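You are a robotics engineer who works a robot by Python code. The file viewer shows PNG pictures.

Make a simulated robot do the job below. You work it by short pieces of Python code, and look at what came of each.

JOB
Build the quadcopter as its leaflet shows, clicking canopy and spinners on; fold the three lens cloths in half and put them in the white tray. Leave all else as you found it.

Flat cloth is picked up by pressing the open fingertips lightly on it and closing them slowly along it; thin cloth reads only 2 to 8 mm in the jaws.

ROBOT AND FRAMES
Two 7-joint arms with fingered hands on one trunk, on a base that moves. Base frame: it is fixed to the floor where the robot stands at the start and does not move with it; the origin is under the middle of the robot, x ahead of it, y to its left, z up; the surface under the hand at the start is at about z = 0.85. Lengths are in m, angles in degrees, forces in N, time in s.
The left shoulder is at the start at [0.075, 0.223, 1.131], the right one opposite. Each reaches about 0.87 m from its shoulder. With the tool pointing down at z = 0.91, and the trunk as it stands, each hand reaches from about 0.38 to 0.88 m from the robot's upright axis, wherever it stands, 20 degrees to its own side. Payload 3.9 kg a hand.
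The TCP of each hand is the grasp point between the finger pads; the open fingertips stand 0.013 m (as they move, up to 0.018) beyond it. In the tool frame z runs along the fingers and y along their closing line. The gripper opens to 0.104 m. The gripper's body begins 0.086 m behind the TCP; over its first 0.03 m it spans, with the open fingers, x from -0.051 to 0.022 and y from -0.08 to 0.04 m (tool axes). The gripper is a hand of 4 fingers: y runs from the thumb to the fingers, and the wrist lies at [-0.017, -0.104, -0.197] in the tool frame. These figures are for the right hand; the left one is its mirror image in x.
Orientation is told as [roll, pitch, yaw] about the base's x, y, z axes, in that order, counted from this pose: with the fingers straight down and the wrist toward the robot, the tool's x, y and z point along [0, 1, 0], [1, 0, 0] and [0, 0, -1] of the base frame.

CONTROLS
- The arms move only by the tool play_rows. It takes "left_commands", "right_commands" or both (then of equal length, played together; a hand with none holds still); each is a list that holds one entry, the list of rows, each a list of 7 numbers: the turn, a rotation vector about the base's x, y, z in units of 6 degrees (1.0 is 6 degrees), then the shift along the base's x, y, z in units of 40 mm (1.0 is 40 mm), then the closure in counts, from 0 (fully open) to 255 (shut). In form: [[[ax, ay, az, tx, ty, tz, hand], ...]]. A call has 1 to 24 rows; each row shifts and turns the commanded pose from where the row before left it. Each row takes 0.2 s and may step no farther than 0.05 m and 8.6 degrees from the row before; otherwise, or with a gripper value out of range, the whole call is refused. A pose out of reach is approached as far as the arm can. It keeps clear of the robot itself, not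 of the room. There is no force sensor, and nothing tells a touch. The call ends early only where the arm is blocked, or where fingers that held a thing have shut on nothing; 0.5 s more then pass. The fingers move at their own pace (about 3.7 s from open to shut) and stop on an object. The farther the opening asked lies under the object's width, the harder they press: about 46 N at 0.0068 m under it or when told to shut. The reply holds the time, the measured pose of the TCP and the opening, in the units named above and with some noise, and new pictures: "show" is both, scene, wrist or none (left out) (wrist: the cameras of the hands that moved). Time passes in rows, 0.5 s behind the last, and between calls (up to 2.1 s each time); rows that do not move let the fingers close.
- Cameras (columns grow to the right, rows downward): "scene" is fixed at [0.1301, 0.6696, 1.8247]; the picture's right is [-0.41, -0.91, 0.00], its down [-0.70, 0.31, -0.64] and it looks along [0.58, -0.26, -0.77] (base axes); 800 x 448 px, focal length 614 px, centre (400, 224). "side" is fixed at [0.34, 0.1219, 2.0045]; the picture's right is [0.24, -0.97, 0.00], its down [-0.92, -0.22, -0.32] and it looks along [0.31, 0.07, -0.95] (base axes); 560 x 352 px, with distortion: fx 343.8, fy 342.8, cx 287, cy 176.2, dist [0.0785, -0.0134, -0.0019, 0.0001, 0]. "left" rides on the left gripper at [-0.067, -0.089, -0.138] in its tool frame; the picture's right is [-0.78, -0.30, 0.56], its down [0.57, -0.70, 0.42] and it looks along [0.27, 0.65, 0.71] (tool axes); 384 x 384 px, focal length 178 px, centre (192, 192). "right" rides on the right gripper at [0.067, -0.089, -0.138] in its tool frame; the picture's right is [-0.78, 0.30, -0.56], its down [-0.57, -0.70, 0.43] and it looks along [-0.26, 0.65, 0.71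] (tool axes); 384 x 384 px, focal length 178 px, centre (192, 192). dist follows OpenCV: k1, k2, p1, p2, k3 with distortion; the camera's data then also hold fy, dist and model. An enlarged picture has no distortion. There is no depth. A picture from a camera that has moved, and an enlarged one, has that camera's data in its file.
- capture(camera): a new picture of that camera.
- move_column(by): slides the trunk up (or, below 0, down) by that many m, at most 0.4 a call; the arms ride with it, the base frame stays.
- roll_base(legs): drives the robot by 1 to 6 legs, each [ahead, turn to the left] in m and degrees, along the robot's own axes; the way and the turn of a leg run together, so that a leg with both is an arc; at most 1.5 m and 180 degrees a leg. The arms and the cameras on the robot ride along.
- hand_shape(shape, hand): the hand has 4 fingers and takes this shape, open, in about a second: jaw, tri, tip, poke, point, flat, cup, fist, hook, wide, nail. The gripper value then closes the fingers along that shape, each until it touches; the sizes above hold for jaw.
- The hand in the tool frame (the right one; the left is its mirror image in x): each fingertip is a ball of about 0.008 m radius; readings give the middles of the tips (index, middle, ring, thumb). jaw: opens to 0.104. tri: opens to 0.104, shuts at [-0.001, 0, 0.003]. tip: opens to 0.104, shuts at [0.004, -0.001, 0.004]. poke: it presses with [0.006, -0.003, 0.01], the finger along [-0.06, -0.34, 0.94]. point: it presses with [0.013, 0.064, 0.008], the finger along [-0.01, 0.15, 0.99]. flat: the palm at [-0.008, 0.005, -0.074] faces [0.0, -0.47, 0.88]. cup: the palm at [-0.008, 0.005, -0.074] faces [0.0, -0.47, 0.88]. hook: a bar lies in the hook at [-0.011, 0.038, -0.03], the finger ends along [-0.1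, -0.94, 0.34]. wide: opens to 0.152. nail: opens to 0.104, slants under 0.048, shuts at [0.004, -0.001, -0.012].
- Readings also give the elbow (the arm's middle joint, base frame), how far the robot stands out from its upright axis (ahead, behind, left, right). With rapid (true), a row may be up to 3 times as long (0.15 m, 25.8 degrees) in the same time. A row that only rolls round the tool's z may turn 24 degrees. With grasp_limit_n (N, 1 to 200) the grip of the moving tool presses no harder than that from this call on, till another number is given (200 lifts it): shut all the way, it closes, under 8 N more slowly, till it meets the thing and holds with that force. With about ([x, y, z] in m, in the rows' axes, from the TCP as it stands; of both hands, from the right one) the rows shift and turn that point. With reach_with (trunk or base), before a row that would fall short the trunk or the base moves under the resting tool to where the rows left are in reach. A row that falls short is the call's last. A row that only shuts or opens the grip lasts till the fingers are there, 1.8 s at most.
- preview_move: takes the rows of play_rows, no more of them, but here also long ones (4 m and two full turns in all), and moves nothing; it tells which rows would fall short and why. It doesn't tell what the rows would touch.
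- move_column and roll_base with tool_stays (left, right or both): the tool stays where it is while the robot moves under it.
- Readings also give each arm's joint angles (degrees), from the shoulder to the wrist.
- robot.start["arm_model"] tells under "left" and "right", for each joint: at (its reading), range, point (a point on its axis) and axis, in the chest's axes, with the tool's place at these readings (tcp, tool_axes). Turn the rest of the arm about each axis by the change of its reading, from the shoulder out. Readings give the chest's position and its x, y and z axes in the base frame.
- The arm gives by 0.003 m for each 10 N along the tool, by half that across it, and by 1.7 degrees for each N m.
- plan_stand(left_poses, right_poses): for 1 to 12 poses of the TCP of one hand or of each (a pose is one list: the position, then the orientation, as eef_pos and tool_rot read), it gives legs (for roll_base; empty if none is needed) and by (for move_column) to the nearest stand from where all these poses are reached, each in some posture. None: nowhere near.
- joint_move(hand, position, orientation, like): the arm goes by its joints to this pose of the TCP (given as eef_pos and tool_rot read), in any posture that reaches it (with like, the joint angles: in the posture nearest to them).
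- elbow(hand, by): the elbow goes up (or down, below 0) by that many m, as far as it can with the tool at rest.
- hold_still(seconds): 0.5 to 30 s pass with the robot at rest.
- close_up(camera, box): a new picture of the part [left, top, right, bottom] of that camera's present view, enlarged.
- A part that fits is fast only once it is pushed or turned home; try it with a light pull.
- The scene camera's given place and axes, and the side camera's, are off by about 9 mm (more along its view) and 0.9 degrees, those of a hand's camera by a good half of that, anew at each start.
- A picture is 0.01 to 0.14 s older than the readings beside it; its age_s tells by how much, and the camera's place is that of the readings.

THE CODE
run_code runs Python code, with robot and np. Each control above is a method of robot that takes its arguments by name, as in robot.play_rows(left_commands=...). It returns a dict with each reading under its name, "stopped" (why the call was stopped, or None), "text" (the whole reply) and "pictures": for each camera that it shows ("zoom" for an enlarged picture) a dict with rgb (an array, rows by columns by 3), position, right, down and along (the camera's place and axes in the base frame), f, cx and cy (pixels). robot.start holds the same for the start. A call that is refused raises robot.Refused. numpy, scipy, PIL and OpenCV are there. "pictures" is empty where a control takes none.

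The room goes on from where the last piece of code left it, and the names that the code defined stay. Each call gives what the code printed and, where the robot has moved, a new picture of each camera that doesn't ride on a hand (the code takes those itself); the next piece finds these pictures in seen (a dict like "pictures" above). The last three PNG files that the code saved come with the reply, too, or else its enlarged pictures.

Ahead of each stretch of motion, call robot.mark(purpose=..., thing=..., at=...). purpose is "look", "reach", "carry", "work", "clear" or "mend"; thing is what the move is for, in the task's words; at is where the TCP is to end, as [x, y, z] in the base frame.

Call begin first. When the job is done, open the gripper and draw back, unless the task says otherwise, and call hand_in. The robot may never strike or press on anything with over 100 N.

Request:
begin()

```text
The code runs in /workdir/runs/start0.
clock: 0.0
left_eef_pos: [0.5007, 0.3356, 1.0787]
left_tool_rot: [-0.3, 0.0, -0.3]
left_grip_width: 0.1037
left_shape: jaw
left_fingertips: [[-0.012, 0.0592, 0.0022], [0.0112, 0.0599, 0.0039], [0.0351, 0.0601, -0.0005], [0.0, -0.06, 0.0014]]
left_joint angles: [12.5, 81.9, 13.6, 129.8, 75.6, -86.7, 40.7]
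left_elbow: [0.1279, 0.5071, 1.1049]
right_eef_pos: [0.5561, -0.105, 0.9928]
right_tool_rot: [0.0, 0.1, 0.5]
right_grip_width: 0.1037
right_shape: jaw
right_fingertips: [[0.0119, 0.0595, 0.0028], [-0.011, 0.0597, 0.004], [-0.0351, 0.0596, 0.0001], [-0.0005, -0.0591, 0.0011]]
right_joint angles: [58.2, 57.0, -36.2, 109.3, -125.3, 90.2, -128.5]
right_elbow: [0.2989, -0.4139, 1.092]
trunk travel left (down, up): [-0.583, 0.357]
robot x, y, heading: [0.0005, 0.0004, -0.2]
stands out: [0.64, 0.24, 0.58, 0.49]
chest position: [0.0001, 0.0001, 1.13]
chest axes: [[1.0, 0.0, -0.0002], [0.0, 1.0, -0.0001], [0.0002, 0.0001, 1.0]]
at 0 s; pictures: scene, side
```

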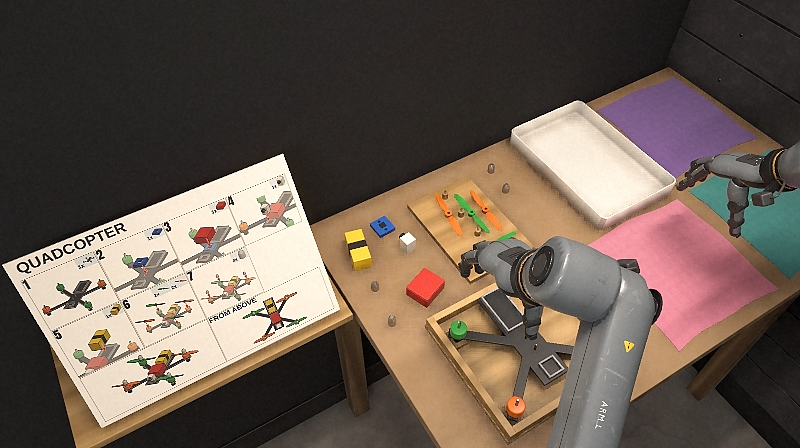

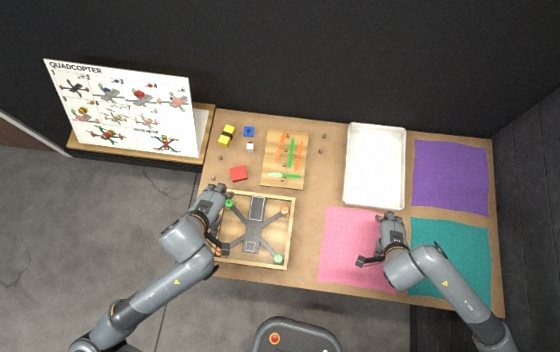

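```python
from PIL import Image
import json
def save(r,name,cam='zoom'):
    Image.fromarray(r['pictures'][cam]['rgb'].astype('uint8')).save(name)
print(robot.start.keys())
print(robot.start['arm_model'])
r=robot.close_up(camera='scene',box=[0,140,350,440]); save(r,'a.png'); print(r['text']); print(r['pictures']['zoom']['rgb'].shape)
r=robot.close_up(camera='scene',box=[10,240,180,360]); save(r,'b.png')
r=robot.close_up(camera='scene',box=[150,165,320,285]); save(r,'c.png')
```

```text
dict_keys(['stopped', 'text', 'clock', 'left_eef_pos', 'left_tool_rot', 'left_grip_width', 'left_shape', 'left_fingertips', 'left_joint angles', 'left_elbow', 'right_eef_pos', 'right_tool_rot', 'right_grip_width', 'right_shape', 'right_fingertips', 'right_joint angles', 'right_elbow', 'trunk travel left (down, up)', 'robot x, y, heading', 'stands out', 'chest position', 'chest axes', 'pictures', 'arm_model'])
{'left': {'at': [12.47, 81.9, 13.56, 129.76, 75.65, -86.74, 40.7], 'range': [[-66.0, 170.0], [-23.0, 147.0], [-147.0, 147.0], [2.0, 144.0], [-164.0, 164.0], [-115.0, 115.0], [-172.0, 172.0]], 'point': [[0.0698, 0.1535, 0.0001], [0.0743, 0.2228, 0.0006], [0.0823, 0.3085, -0.0108], [0.1278, 0.5074, -0.0246], [0.2165, 0.4583, 0.0256], [0.396, 0.3537, 0.1453], [0.4291, 0.3534, 0.1014]], 'axis': [[0.0, -0.9553, -0.2956], [0.9764, -0.0638, 0.2065], [-0.0923, -0.9871, 0.1311], [0.419, -0.158, -0.8941], [-0.6353, 0.6525, -0.413], [-0.5246, -0.7571, -0.3893], [-0.6019, 0.0065, 0.7985]], 'slides': [False, False, False, False, False, False, False], 'tcp': [0.5004, 0.3355, -0.0512], 'tool_axes': [[0.0051, 1.0, -0.0043], [1.0, -0.0051, 0.0002], [0.0001, -0.0043, -1.0]]}, 'right': {'at': [58.24, 56.96, -36.23, 109.3, -125.27, 90.22, -128.51], 'range': [[-66.0, 170.0], [-23.0, 147.0], [-147.0, 147.0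], [2.0, 144.0], [-164.0, 164.0], [-115.0, 115.0], [-172.0, 172.0]], 'point': [[0.0698, -0.1536, 0.0001], [0.0873, -0.2203, 0.0094], [0.144, -0.2836, -0.0078], [0.2985, -0.4143, -0.0379], [0.3774, -0.3434, 0.001], [0.4517, -0.123, 0.0596], [0.4848, -0.1227, 0.0156]], 'axis': [[0.0, -0.9554, 0.2955], [-0.5263, -0.2512, -0.8124], [0.6535, -0.7307, -0.1974], [-0.1278, -0.3636, 0.9228], [0.4881, 0.7869, 0.3776], [-0.6312, 0.6171, -0.47], [0.6009, 0.0059, -0.7993]], 'slides': [False, False, False, False, False, False, False], 'tcp': [0.5558, -0.1052, -0.137], 'tool_axes': [[-0.0093, 1.0, 0.0004], [1.0, 0.0093, -0.0011], [-0.0011, 0.0004, -1.0]]}}
1.49 times; it has an f, cx and cy of its own
(448, 800, 3)
at 0 s; pictures: a.png, b.png, c.png
```

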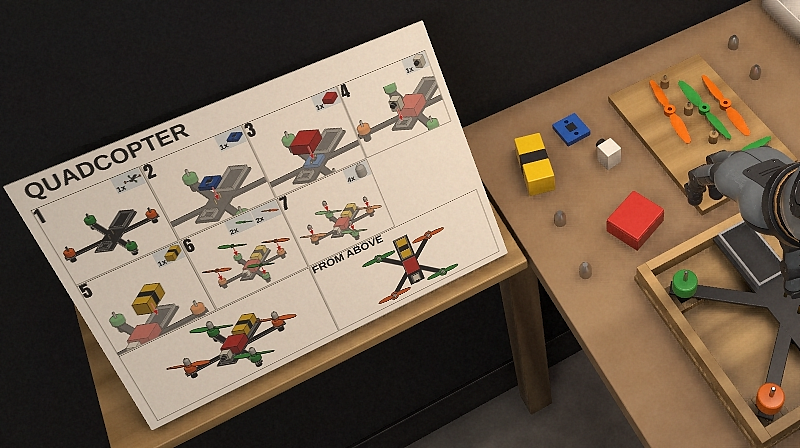

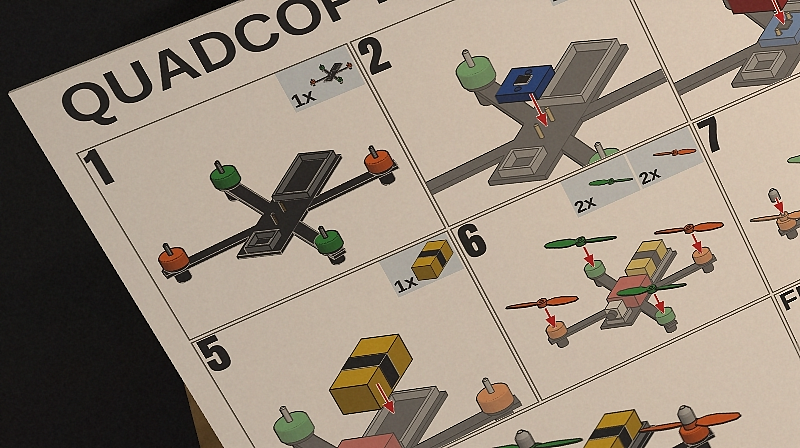

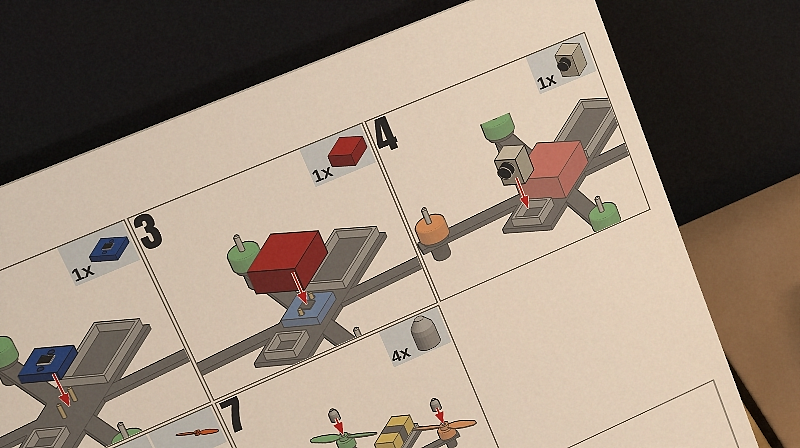

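```python
r=robot.close_up(camera='scene',box=[60,325,210,415]); save(r,'a.png')
r=robot.close_up(camera='scene',box=[195,260,345,350]); save(r,'b.png')
r=robot.close_up(camera='scene',box=[130,245,280,340]); save(r,'c.png')
```

```text
at 0 s; pictures: a.png, b.png, c.png
```

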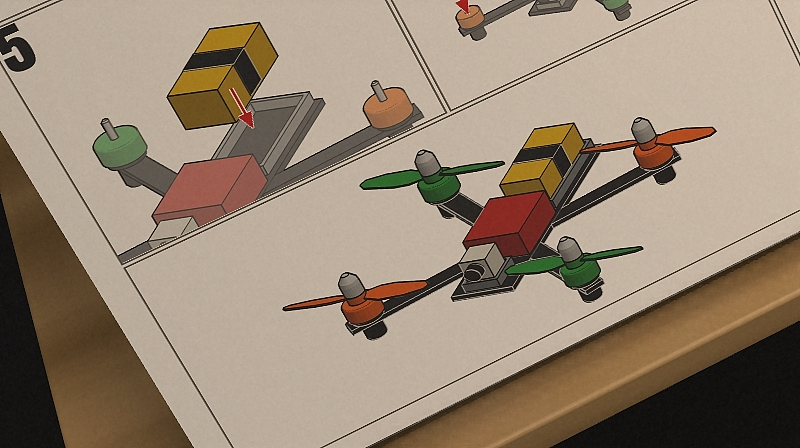

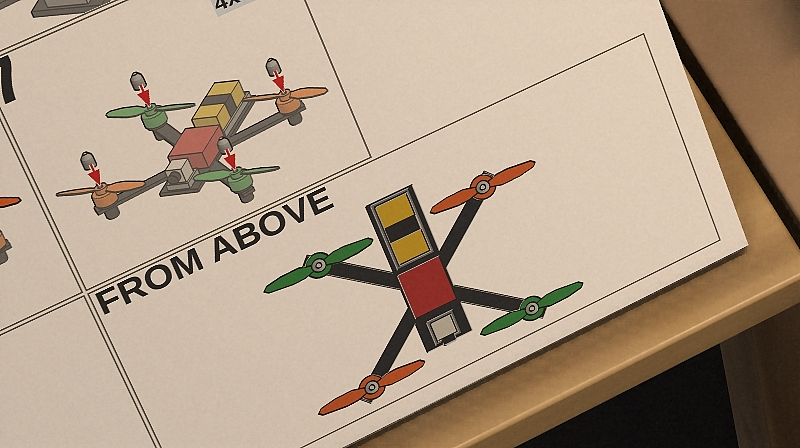

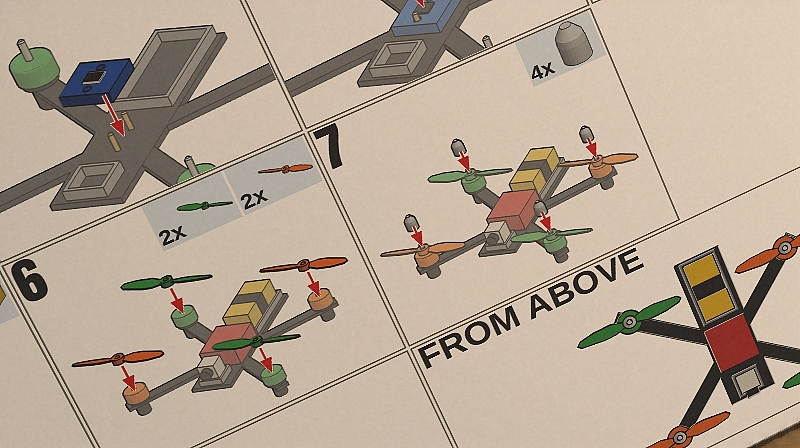

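```python
r=robot.close_up(camera='scene',box=[320,200,470,300]); save(r,'a.png')
r=robot.close_up(camera='scene',box=[400,155,560,265]); save(r,'b.png')
r=robot.close_up(camera='scene',box=[400,280,640,448]); save(r,'c.png')
```

```text
at 0 s; pictures: a.png, b.png, c.png
```

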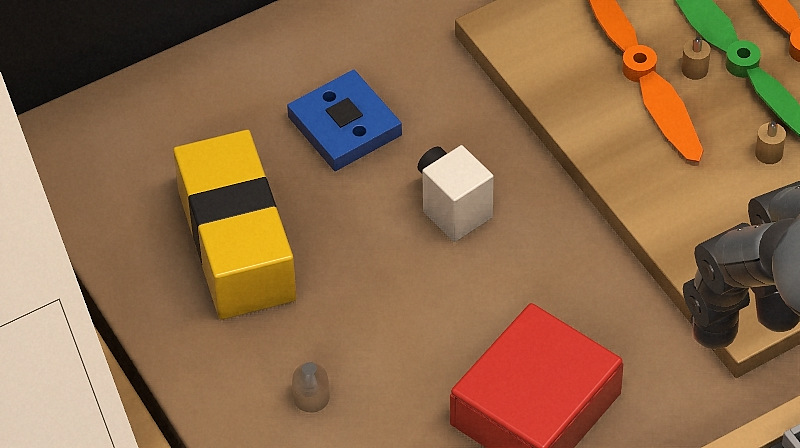

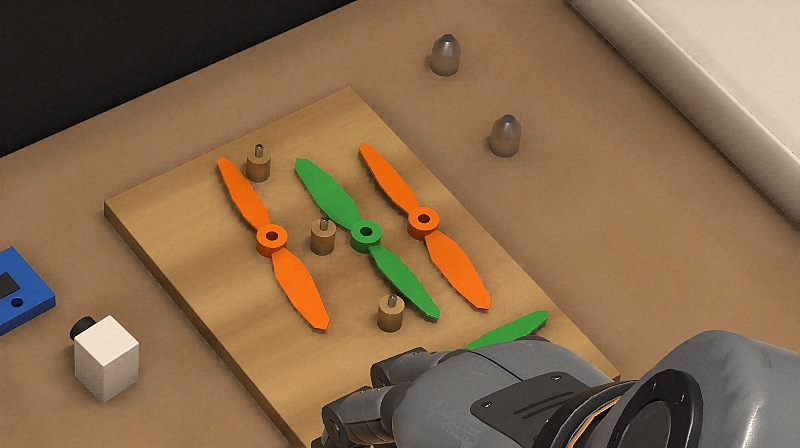

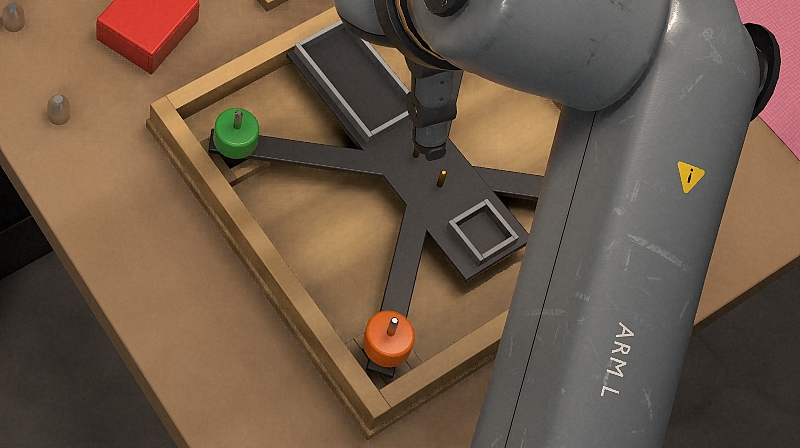

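```python
r=robot.close_up(camera='side',box=[200,115,340,200]); save(r,'a.png'); print({k:v for k,v in r['pictures']['zoom'].items() if k!='rgb'}, r['pictures']['zoom']['rgb'].shape)
r=robot.close_up(camera='side',box=[190,185,320,275]); save(r,'b.png')
r=robot.close_up(camera='side',box=[300,110,520,320]); save(r,'c.png')
```

```text
{'position': array([0.34  , 0.1219, 2.0045]), 'right': array([ 0.2361, -0.9717,  0.    ]), 'down': array([-0.9214, -0.2238, -0.3177]), 'along': array([ 0.3087,  0.075 , -0.9482]), 'f': 1380.3, 'cx': 347.5, 'cy': 249.8, 'age_s': 0.132} (350, 560, 3)
at 0 s; pictures: a.png, b.png, c.png
```

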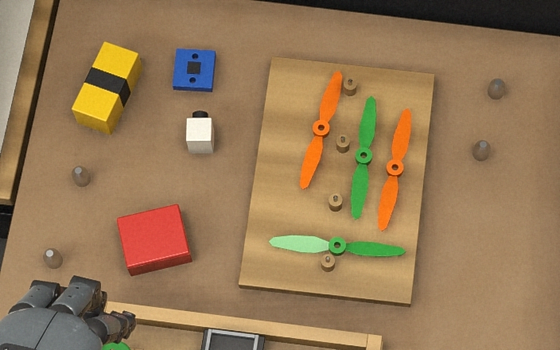

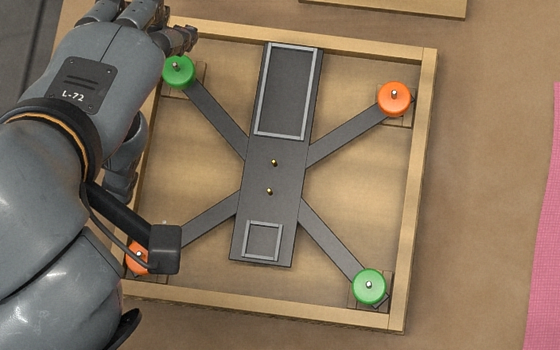

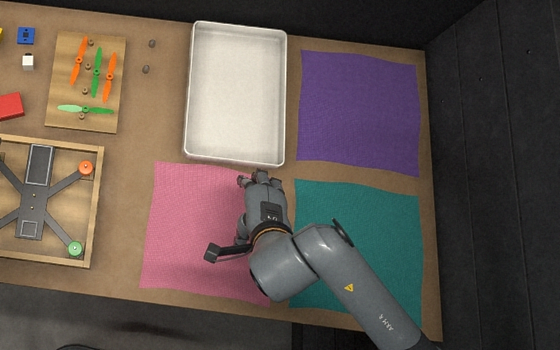

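```python
import pickle, os
P={}  # picture store
def cap(cam,name=None,box=None):
    r=robot.capture(camera=cam) if box is None else robot.close_up(camera=cam,box=[int(b) for b in box])
    p=dict(r['pictures']['zoom' if box is not None else cam]); p['cam']=cam; p['box']=box
    p['rd']={k:v for k,v in r.items() if k not in('pictures','text')}
    if name: P[name]=p
    return p
def show(p,fn,scale=1):
    im=Image.fromarray(p['rgb'].astype('uint8'))
    if scale!=1: im=im.resize((int(im.width*scale),int(im.height*scale)),Image.LANCZOS)
    im.save(fn)
p=cap('left','L0'); show(p,'a.png',2); print({k:v for k,v in p.items() if k!='rgb'})
p=cap('right','R0'); show(p,'b.png',2)
p=cap('scene',None,[420,170,554,245]); show(p,'c.png'); print({k:v for k,v in p.items() if k!='rgb'})
```

```text
{'position': array([0.4107, 0.2692, 1.2167]), 'right': array([-0.301 , -0.7772, -0.5526]), 'down': array([-0.698 ,  0.5744, -0.4276]), 'along': array([ 0.6498,  0.257 , -0.7154]), 'f': 178.5, 'cx': 192.0, 'cy': 192.0, 'age_s': 0.037, 'cam': 'left', 'box': None, 'rd': {'stopped': None, 'taken': ''}}
{'position': array([0.1301, 0.6696, 1.8247]), 'right': array([-0.409 , -0.9125,  0.    ]), 'down': array([-0.7007,  0.3141, -0.6406]), 'along': array([ 0.5846, -0.262 , -0.7679]), 'f': 3668.3, 'cx': -119.4, 'cy': 322.5, 'age_s': 0.121, 'cam': 'scene', 'box': [420, 170, 554, 245], 'rd': {'stopped': None, '5.97 times; it has an f, cx and cy of its own': ''}}
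at 0 s; pictures: a.png, b.png, c.png
```

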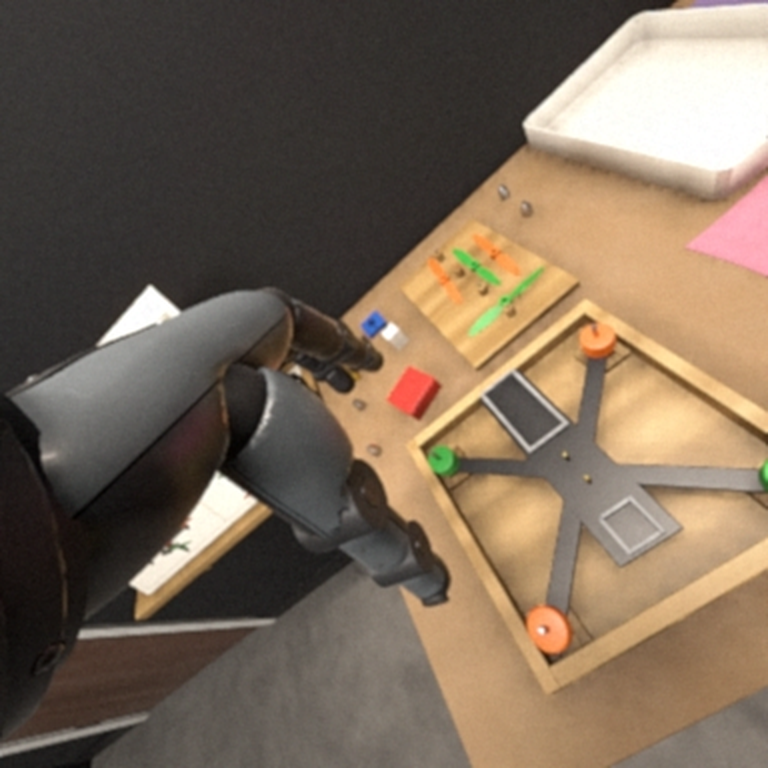

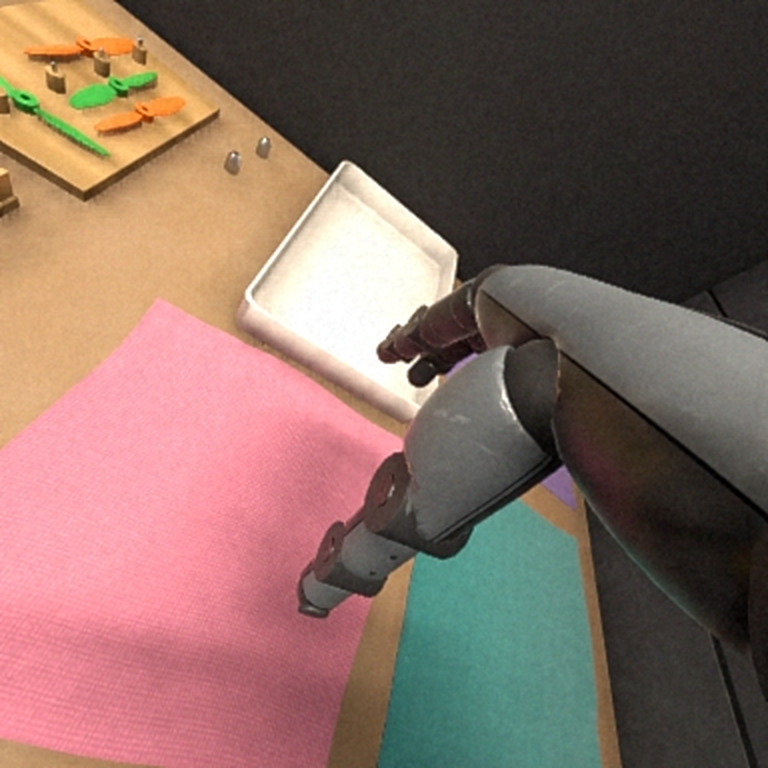

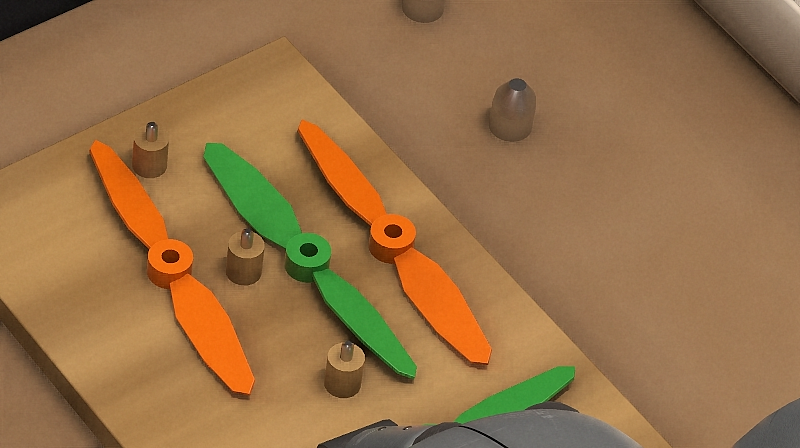

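```python
lib='''
import numpy as np, cv2
from PIL import Image, ImageDraw
from scipy.spatial.transform import Rotation as Rot
def camR(p):
    R=np.array([p['right'],p['down'],p['along']],float)
    u,s,vt=np.linalg.svd(R); return u@vt
def ray(p,u,v):
    d=camR(p).T@np.array([(u-p['cx'])/p['f'],(v-p['cy'])/p['f'],1.0]); return np.array(p['position'],float),d/np.linalg.norm(d)
def onz(p,u,v,z):
    o,d=ray(p,u,v); return o+d*(z-o[2])/d[2]
def proj(p,X):
    X=np.asarray(X,float); q=(X-np.array(p['position']))@camR(p).T
    return np.stack([p['cx']+p['f']*q[...,0]/q[...,2],p['cy']+p['f']*q[...,1]/q[...,2]],-1)
def tri(rays):
    A=np.zeros((3,3));b=np.zeros(3)
    for o,d in rays:
        M=np.eye(3)-np.outer(d,d);A+=M;b+=M@o
    X=np.linalg.solve(A,b)
    return X,[round(1000*np.linalg.norm(np.cross(X-o,d)),2) for o,d in rays]
'''
open('lib.py','w').write(lib); exec(lib)
np.set_printoptions(precision=4,suppress=True,linewidth=160)
p=cap('left','L0f',[200,170,384,354]); show(p,'a.png',2); print({k:v for k,v in p.items() if k!='rgb'},p['rgb'].shape)
p=cap('left','L0p',[165,80,305,220]); show(p,'b.png',2)
p=cap('right','R0p',[0,0,150,150]); show(p,'c.png',2)
```

```text
{'position': array([0.4107, 0.2692, 1.2167]), 'right': array([-0.301 , -0.7772, -0.5526]), 'down': array([-0.698 ,  0.5744, -0.4276]), 'along': array([ 0.6498,  0.257 , -0.7154]), 'f': 372.5, 'cx': -16.7, 'cy': 45.9, 'age_s': 0.037, 'cam': 'left', 'box': [200, 170, 384, 354], 'rd': {'stopped': None, '2.09 times; it has an f, cx and cy of its own': ''}} (384, 384, 3)
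at 0 s; pictures: a.png, b.png, c.png
```

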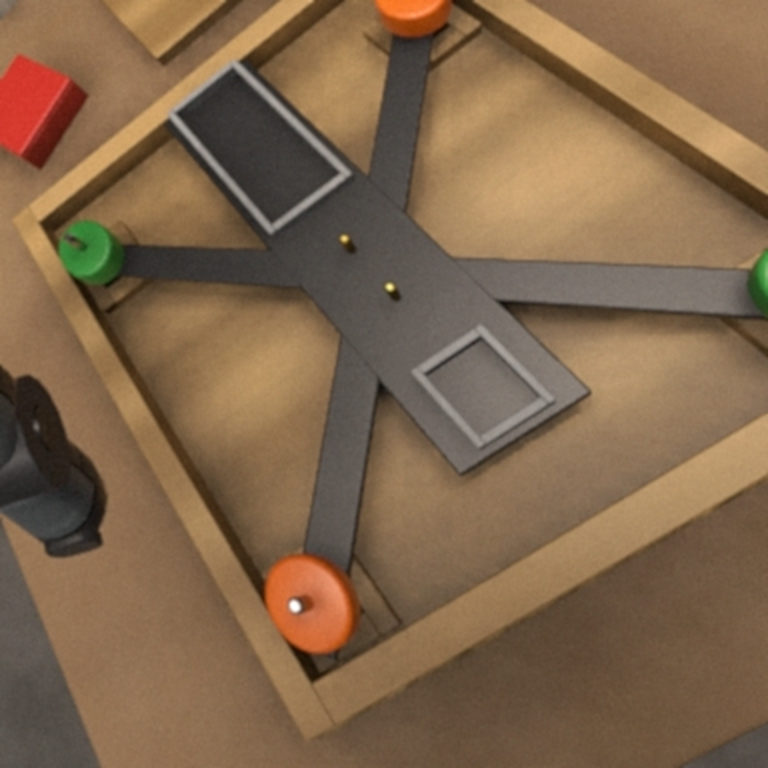

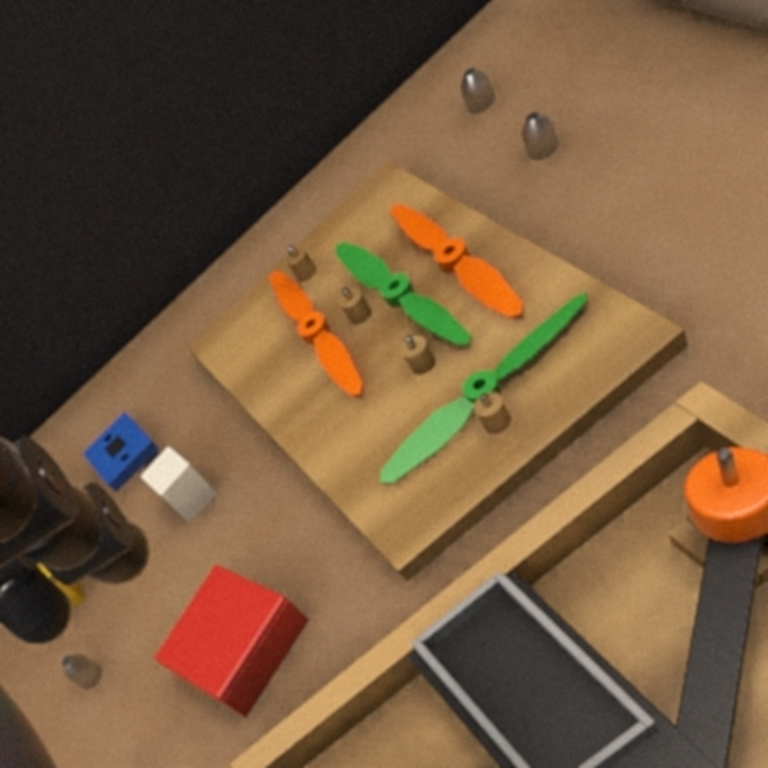

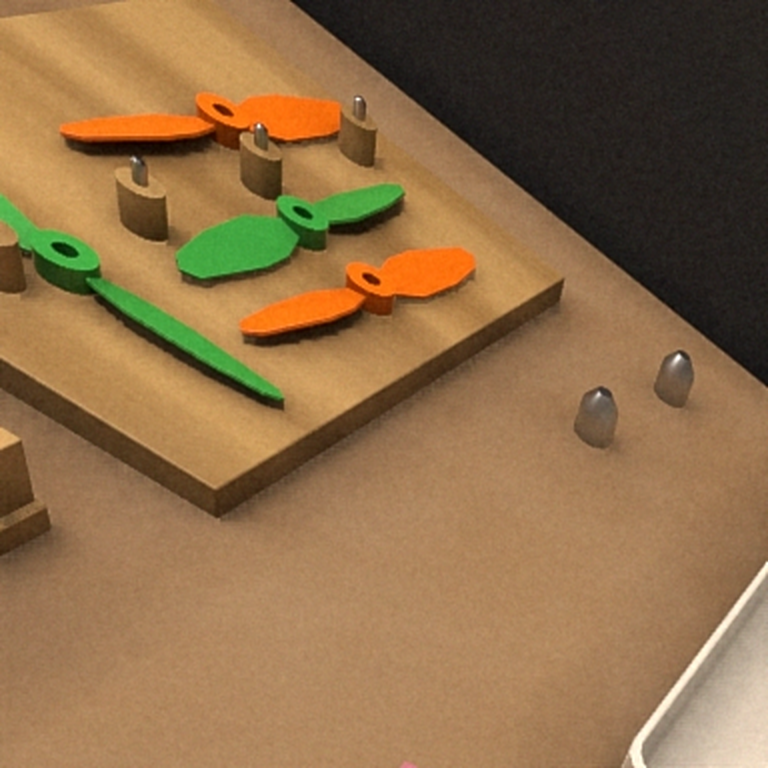

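```python
def zoom(cam,name,X=None,uv=None,k=6):
    base=cap(cam)
    H,W=base['rgb'].shape[:2]
    if X is not None:
        uv=proj(base,X)
        if 'dist' in base:
            x=(uv[0]-base['cx'])/base['f']; y=(uv[1]-base['cy'])/base['f']; r2=x*x+y*y; d=base['dist']; s=1+d[0]*r2+d[1]*r2*r2
            uv=np.array([base['cx']+base['f']*x*s,base['cy']+base['f']*y*s])
    w=W/k;h=H/k
    l=np.clip(uv[0]-w/2,0,W-w); t=np.clip(uv[1]-h/2,0,H-h)
    return cap(cam,name,[round(l),round(t),round(l)+int(np.ceil(w)),round(t)+int(np.ceil(h))] if round(l)+np.ceil(w)<=W and round(t)+np.ceil(h)<=H else [int(l),int(t),int(l+w),int(t+h)])
def disp(name,fn,scale=None,pts=None,lines=None,gain=1.0):
    p=P[name] if isinstance(name,str) else name
    if scale is None: scale={'scene':1.5,'side':2,'left':2.5,'right':2.5}[p['cam']]
    p['scale']=scale
    a=np.clip(255*(p['rgb']/255.0)**(1/gain),0,255).astype('uint8')
    im=Image.fromarray(a); im=im.resize((int(round(im.width*scale)),int(round(im.height*scale))),Image.BICUBIC)
    d=ImageDraw.Draw(im)
    for x in range(0,im.width,100): d.line([x,0,x,8],fill=(255,255,0)); d.text((x+2,8),str(x),fill=(255,255,0))
    for y in range(0,im.height,100): d.line([0,y,8,y],fill=(255,255,0)); d.text((10,y-4),str(y),fill=(255,255,0))
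    if pts is not None:
        for X in pts:
            u,v=proj(p,X)*scale
            d.line([u-6,v,u-2,v],fill=(0,255,255)); d.line([u+2,v,u+6,v],fill=(0,255,255)); d.line([u,v-6,u,v-2],fill=(0,255,255)); d.line([u,v+2,u,v+6],fill=(0,255,255))
    if lines is not None:
        for L in lines:
            uv=proj(p,np.array(L))*scale
            d.line([tuple(x) for x in uv],fill=(0,255,255))
    im.save(fn)
print({k:v for k,v in cap('side').items() if k!='rgb'})
zoom('side','sdF',uv=(255,225)); disp('sdF','a.png')
zoom('scene','scF',uv=(530,350)); disp('scF','b.png')
zoom('left','LF',uv=(300,245),k=4); disp('LF','c.png')
```

```text
{'position': array([0.34  , 0.1219, 2.0045]), 'right': array([ 0.2361, -0.9717,  0.    ]), 'down': array([-0.9214, -0.2238, -0.3177]), 'along': array([ 0.3087,  0.075 , -0.9482]), 'f': 343.8, 'cx': 287.0, 'cy': 176.2, 'fy': 342.8, 'dist': array([ 0.0785, -0.0134, -0.0019,  0.0001,  0.    ]), 'model': 'radial', 'age_s': 0.132, 'cam': 'side', 'box': None, 'rd': {'stopped': None, 'taken': ''}}
at 0 s; pictures: a.png, b.png, c.png
```

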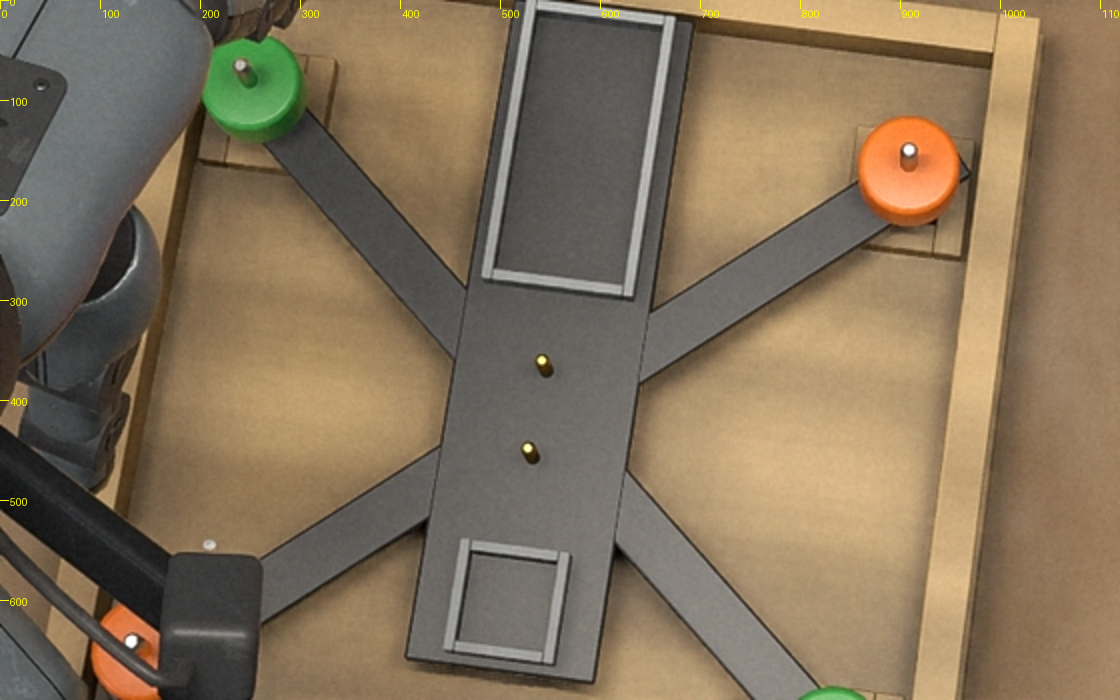

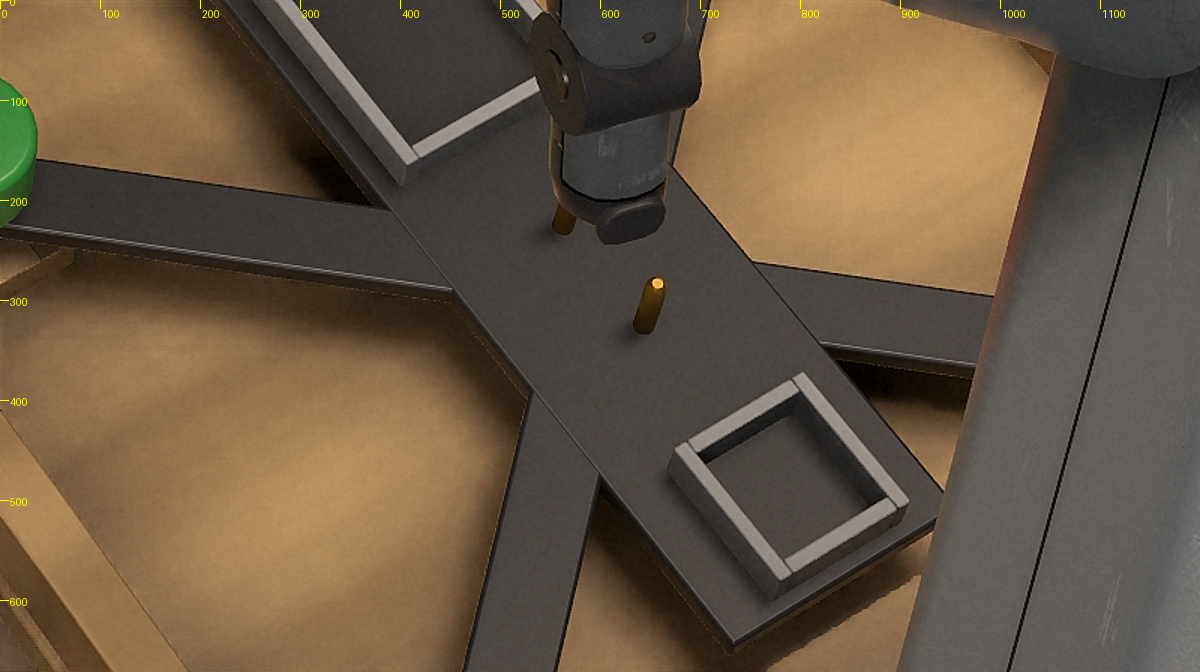

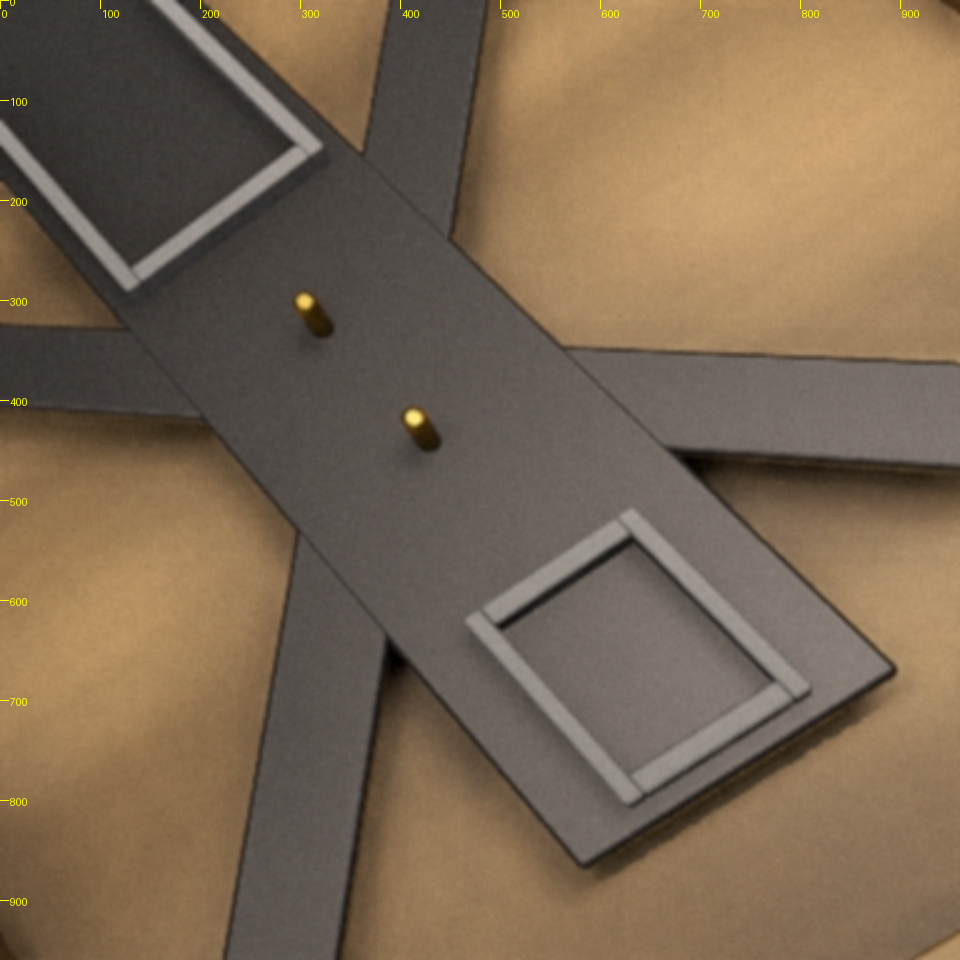

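```python
OBS=[]
def ob(name,**f):
    s=P[name]['scale']
    for k,(u,v) in f.items():
        OBS[:]=[o for o in OBS if not(o[0]==name and o[1]==k)]
        OBS.append((name,k,u/s,v/s))
ob('sdF',pinB=(541.5,359),pinF=(528,448.5),sFL=(461,538),sFR=(571,552),sNR=(554,663),sNL=(444,649),bNL=(482,277),bNR=(633,296),bFR=(676,17),pNL=(405,657),pNR=(594,682),mFL=(240,65),mFR=(909,149),mNL=(132,641))
ob('scF',pinF=(657.5,283.5),sFL=(675,449),sFR=(803,372),sNR=(909,501),sNL=(781,582),bNL=(407,164),pNL=(734,642))
ob('LF',pinB=(304.5,300),pinF=(414,417),sFL=(466,620),sFR=(631,508),sNR=(811,690),sNL=(631,806),bNL=(129,291),bNR=(323,147),pNL=(583,864),pNR=(896,670))
zoom('side','sdP',uv=(245,150)); disp('sdP','a.png')
zoom('scene','scP',uv=(390,243)); disp('scP','b.png')
zoom('scene','scP2',uv=(410,298)); disp('scP2','c.png')
```

```text
at 0 s; pictures: a.png, b.png, c.png
```

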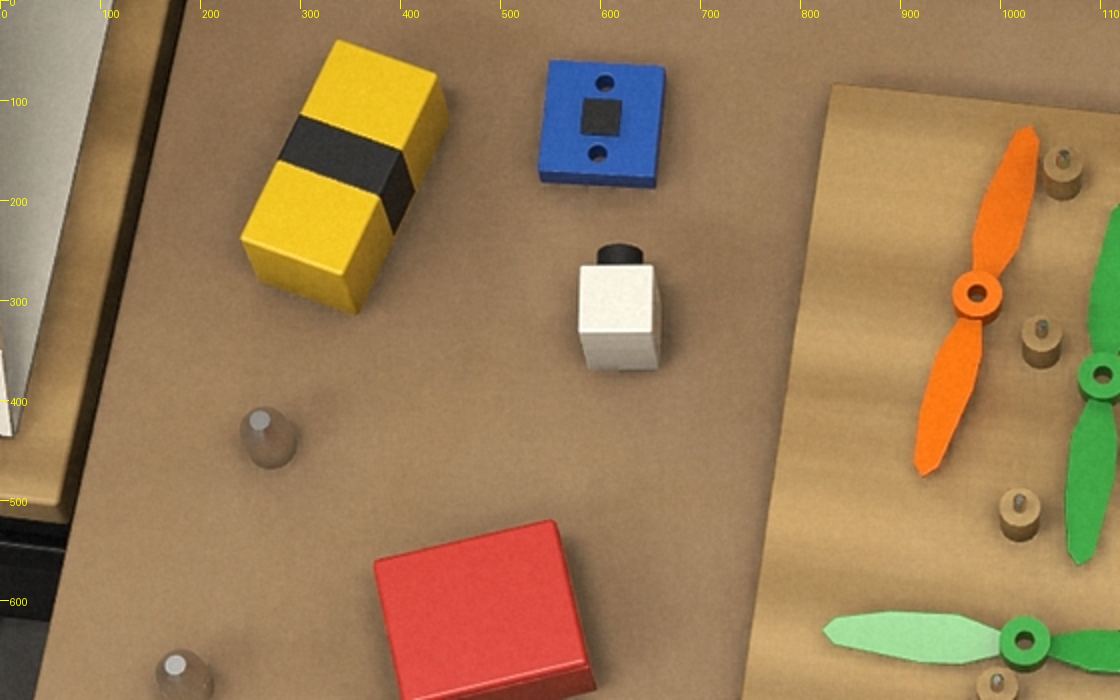

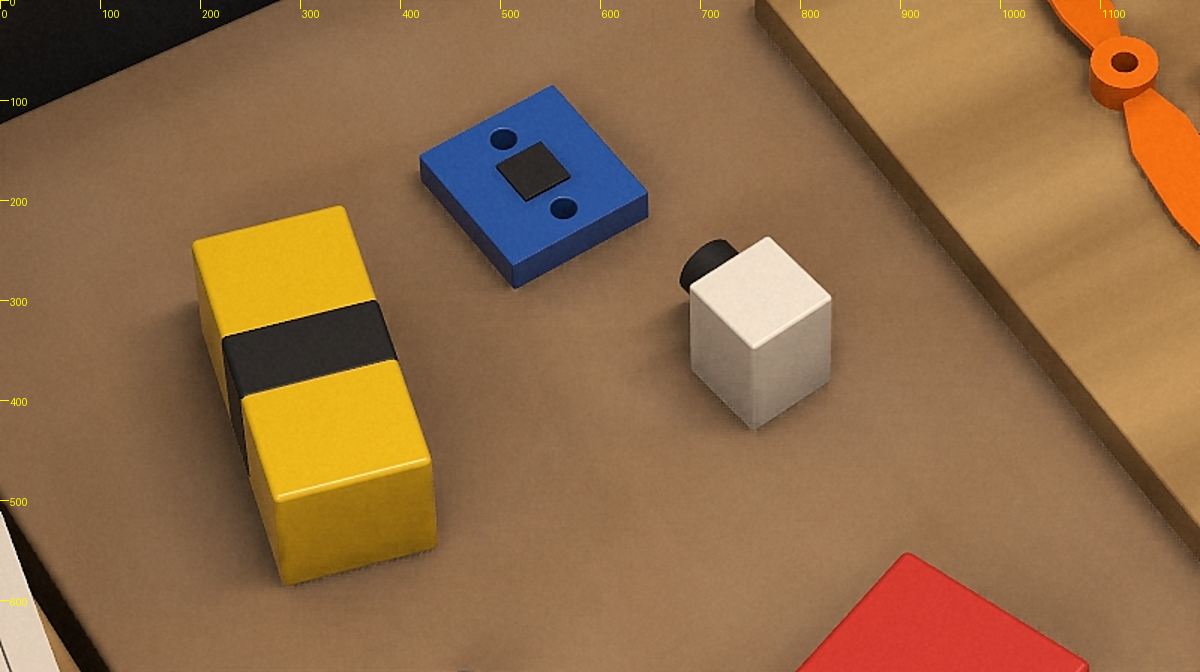

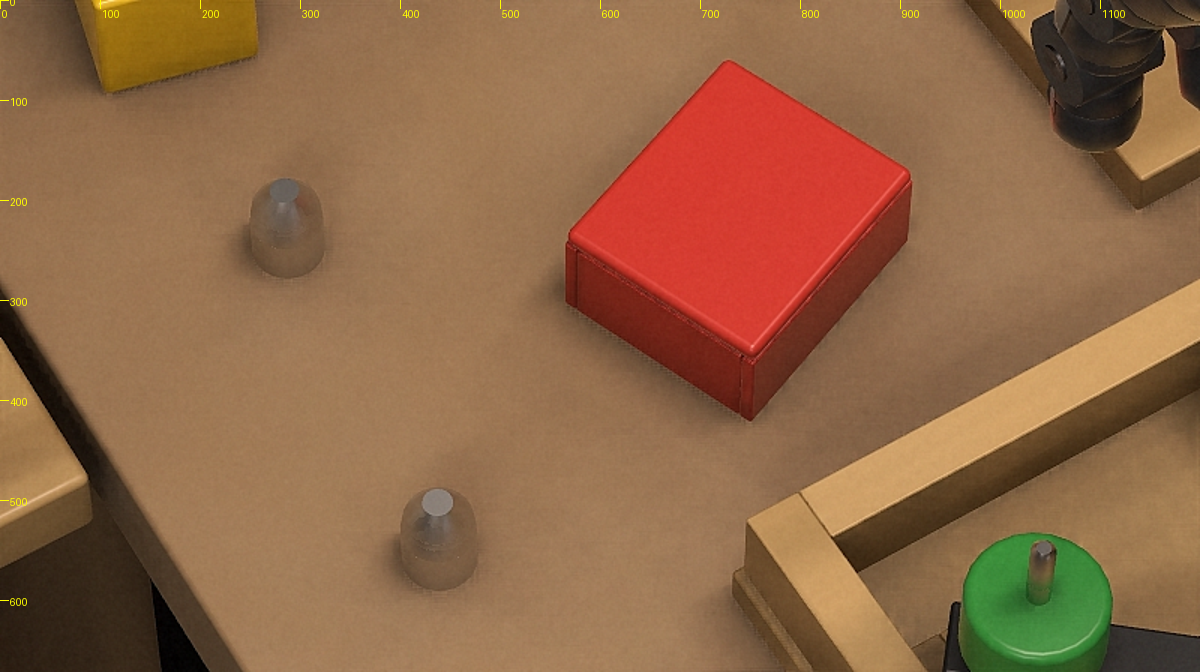

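```python
zoom('side','sdQ',uv=(295,158)); disp('sdQ','a.png')
zoom('scene','scQ',uv=(470,198)); disp('scQ','b.png')
zoom('left','LQ',uv=(238,135),k=4); disp('LQ','c.png')
```

```text
at 0 s; pictures: a.png, b.png, c.png
```

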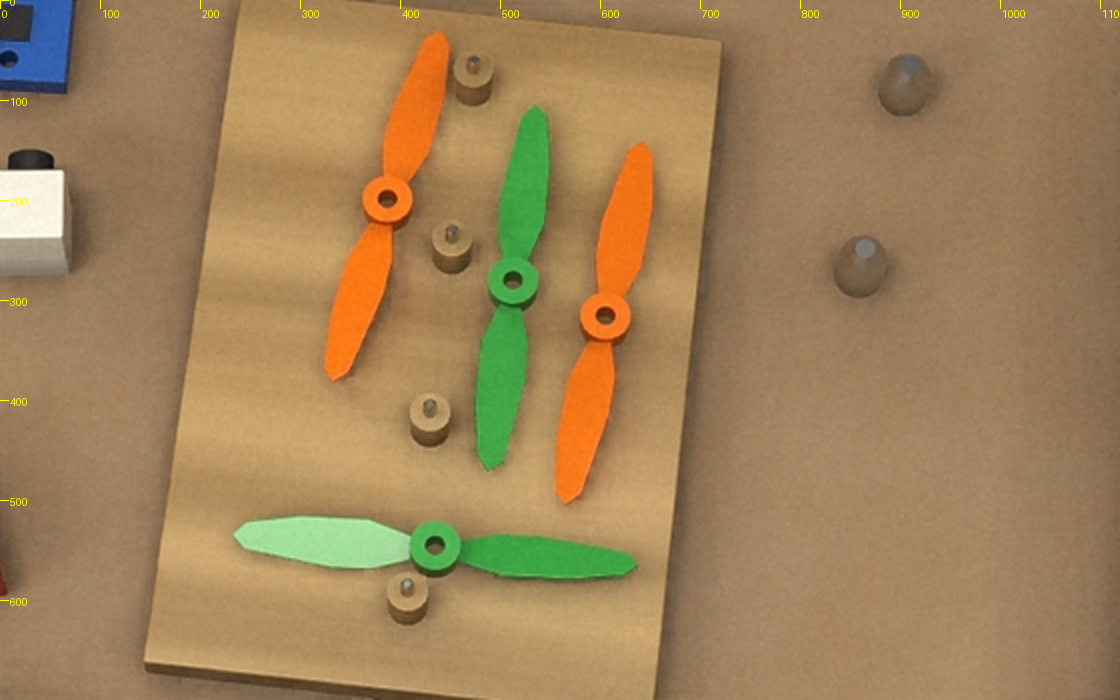

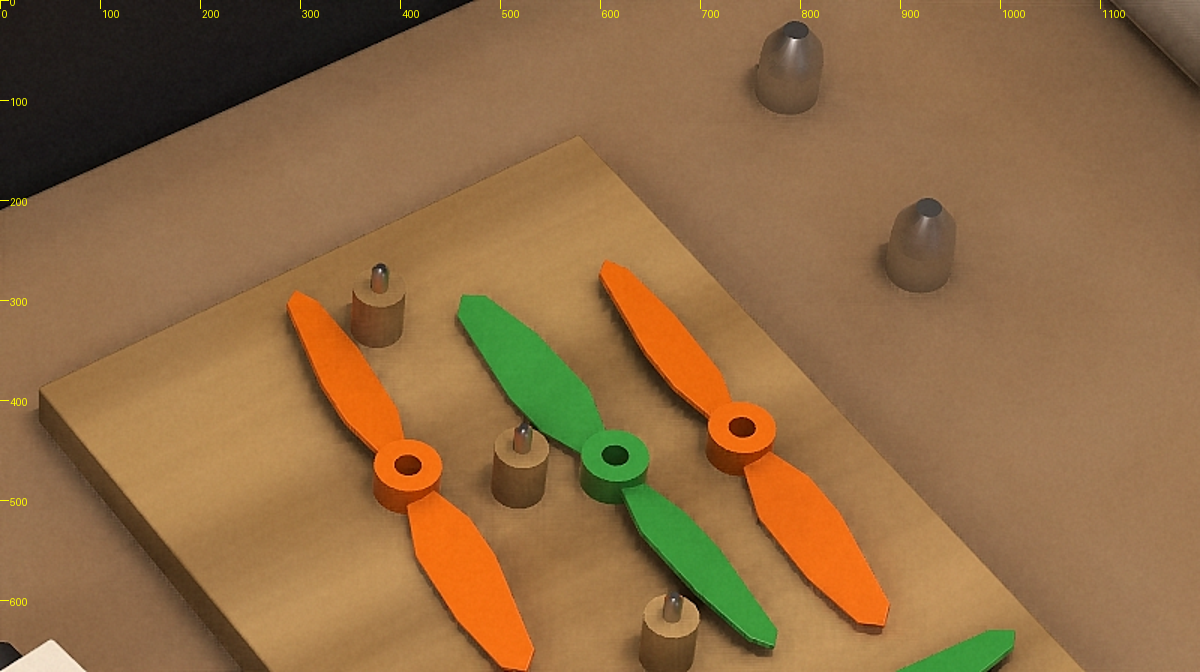

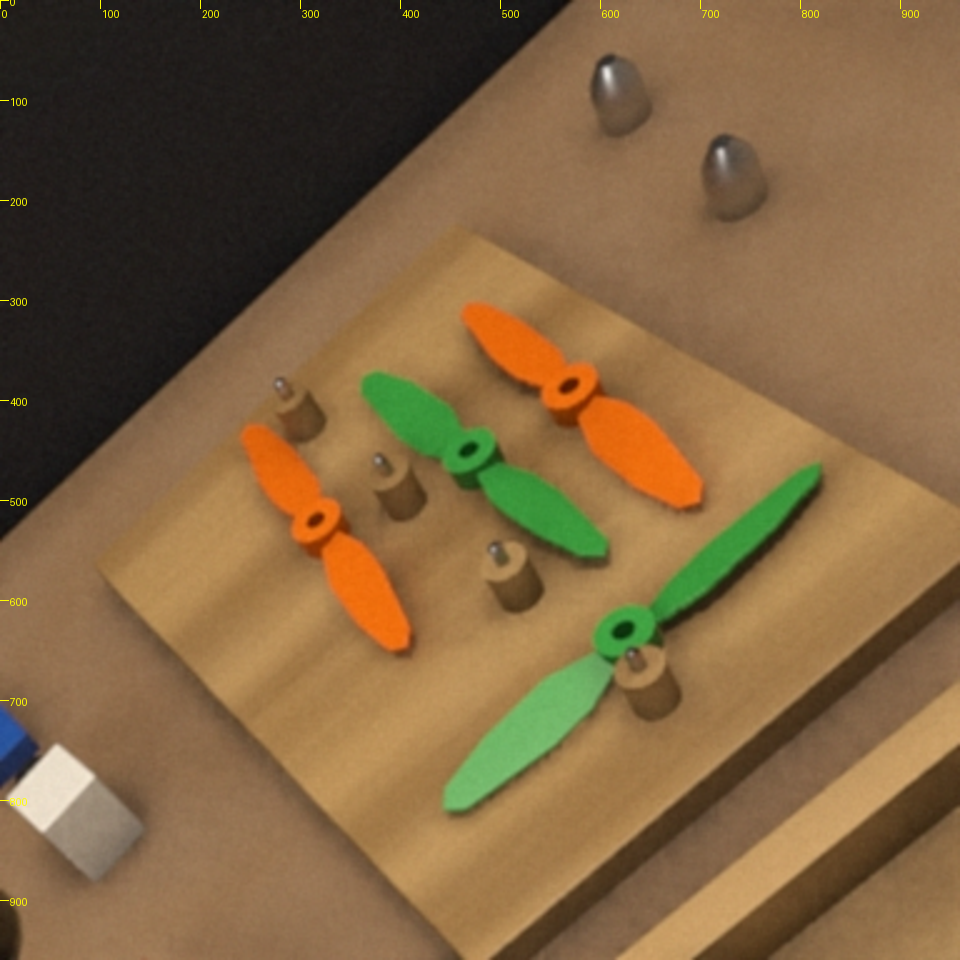

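```python
zoom('right','RQ',uv=(72,55),k=2.6); disp('RQ','a.png')
zoom('scene','scM',uv=(490,372),k=4); disp('scM','b.png')
zoom('side','sdM',uv=(262,247)); disp('sdM','c.png')
```

```text
at 0 s; pictures: a.png, b.png, c.png
```

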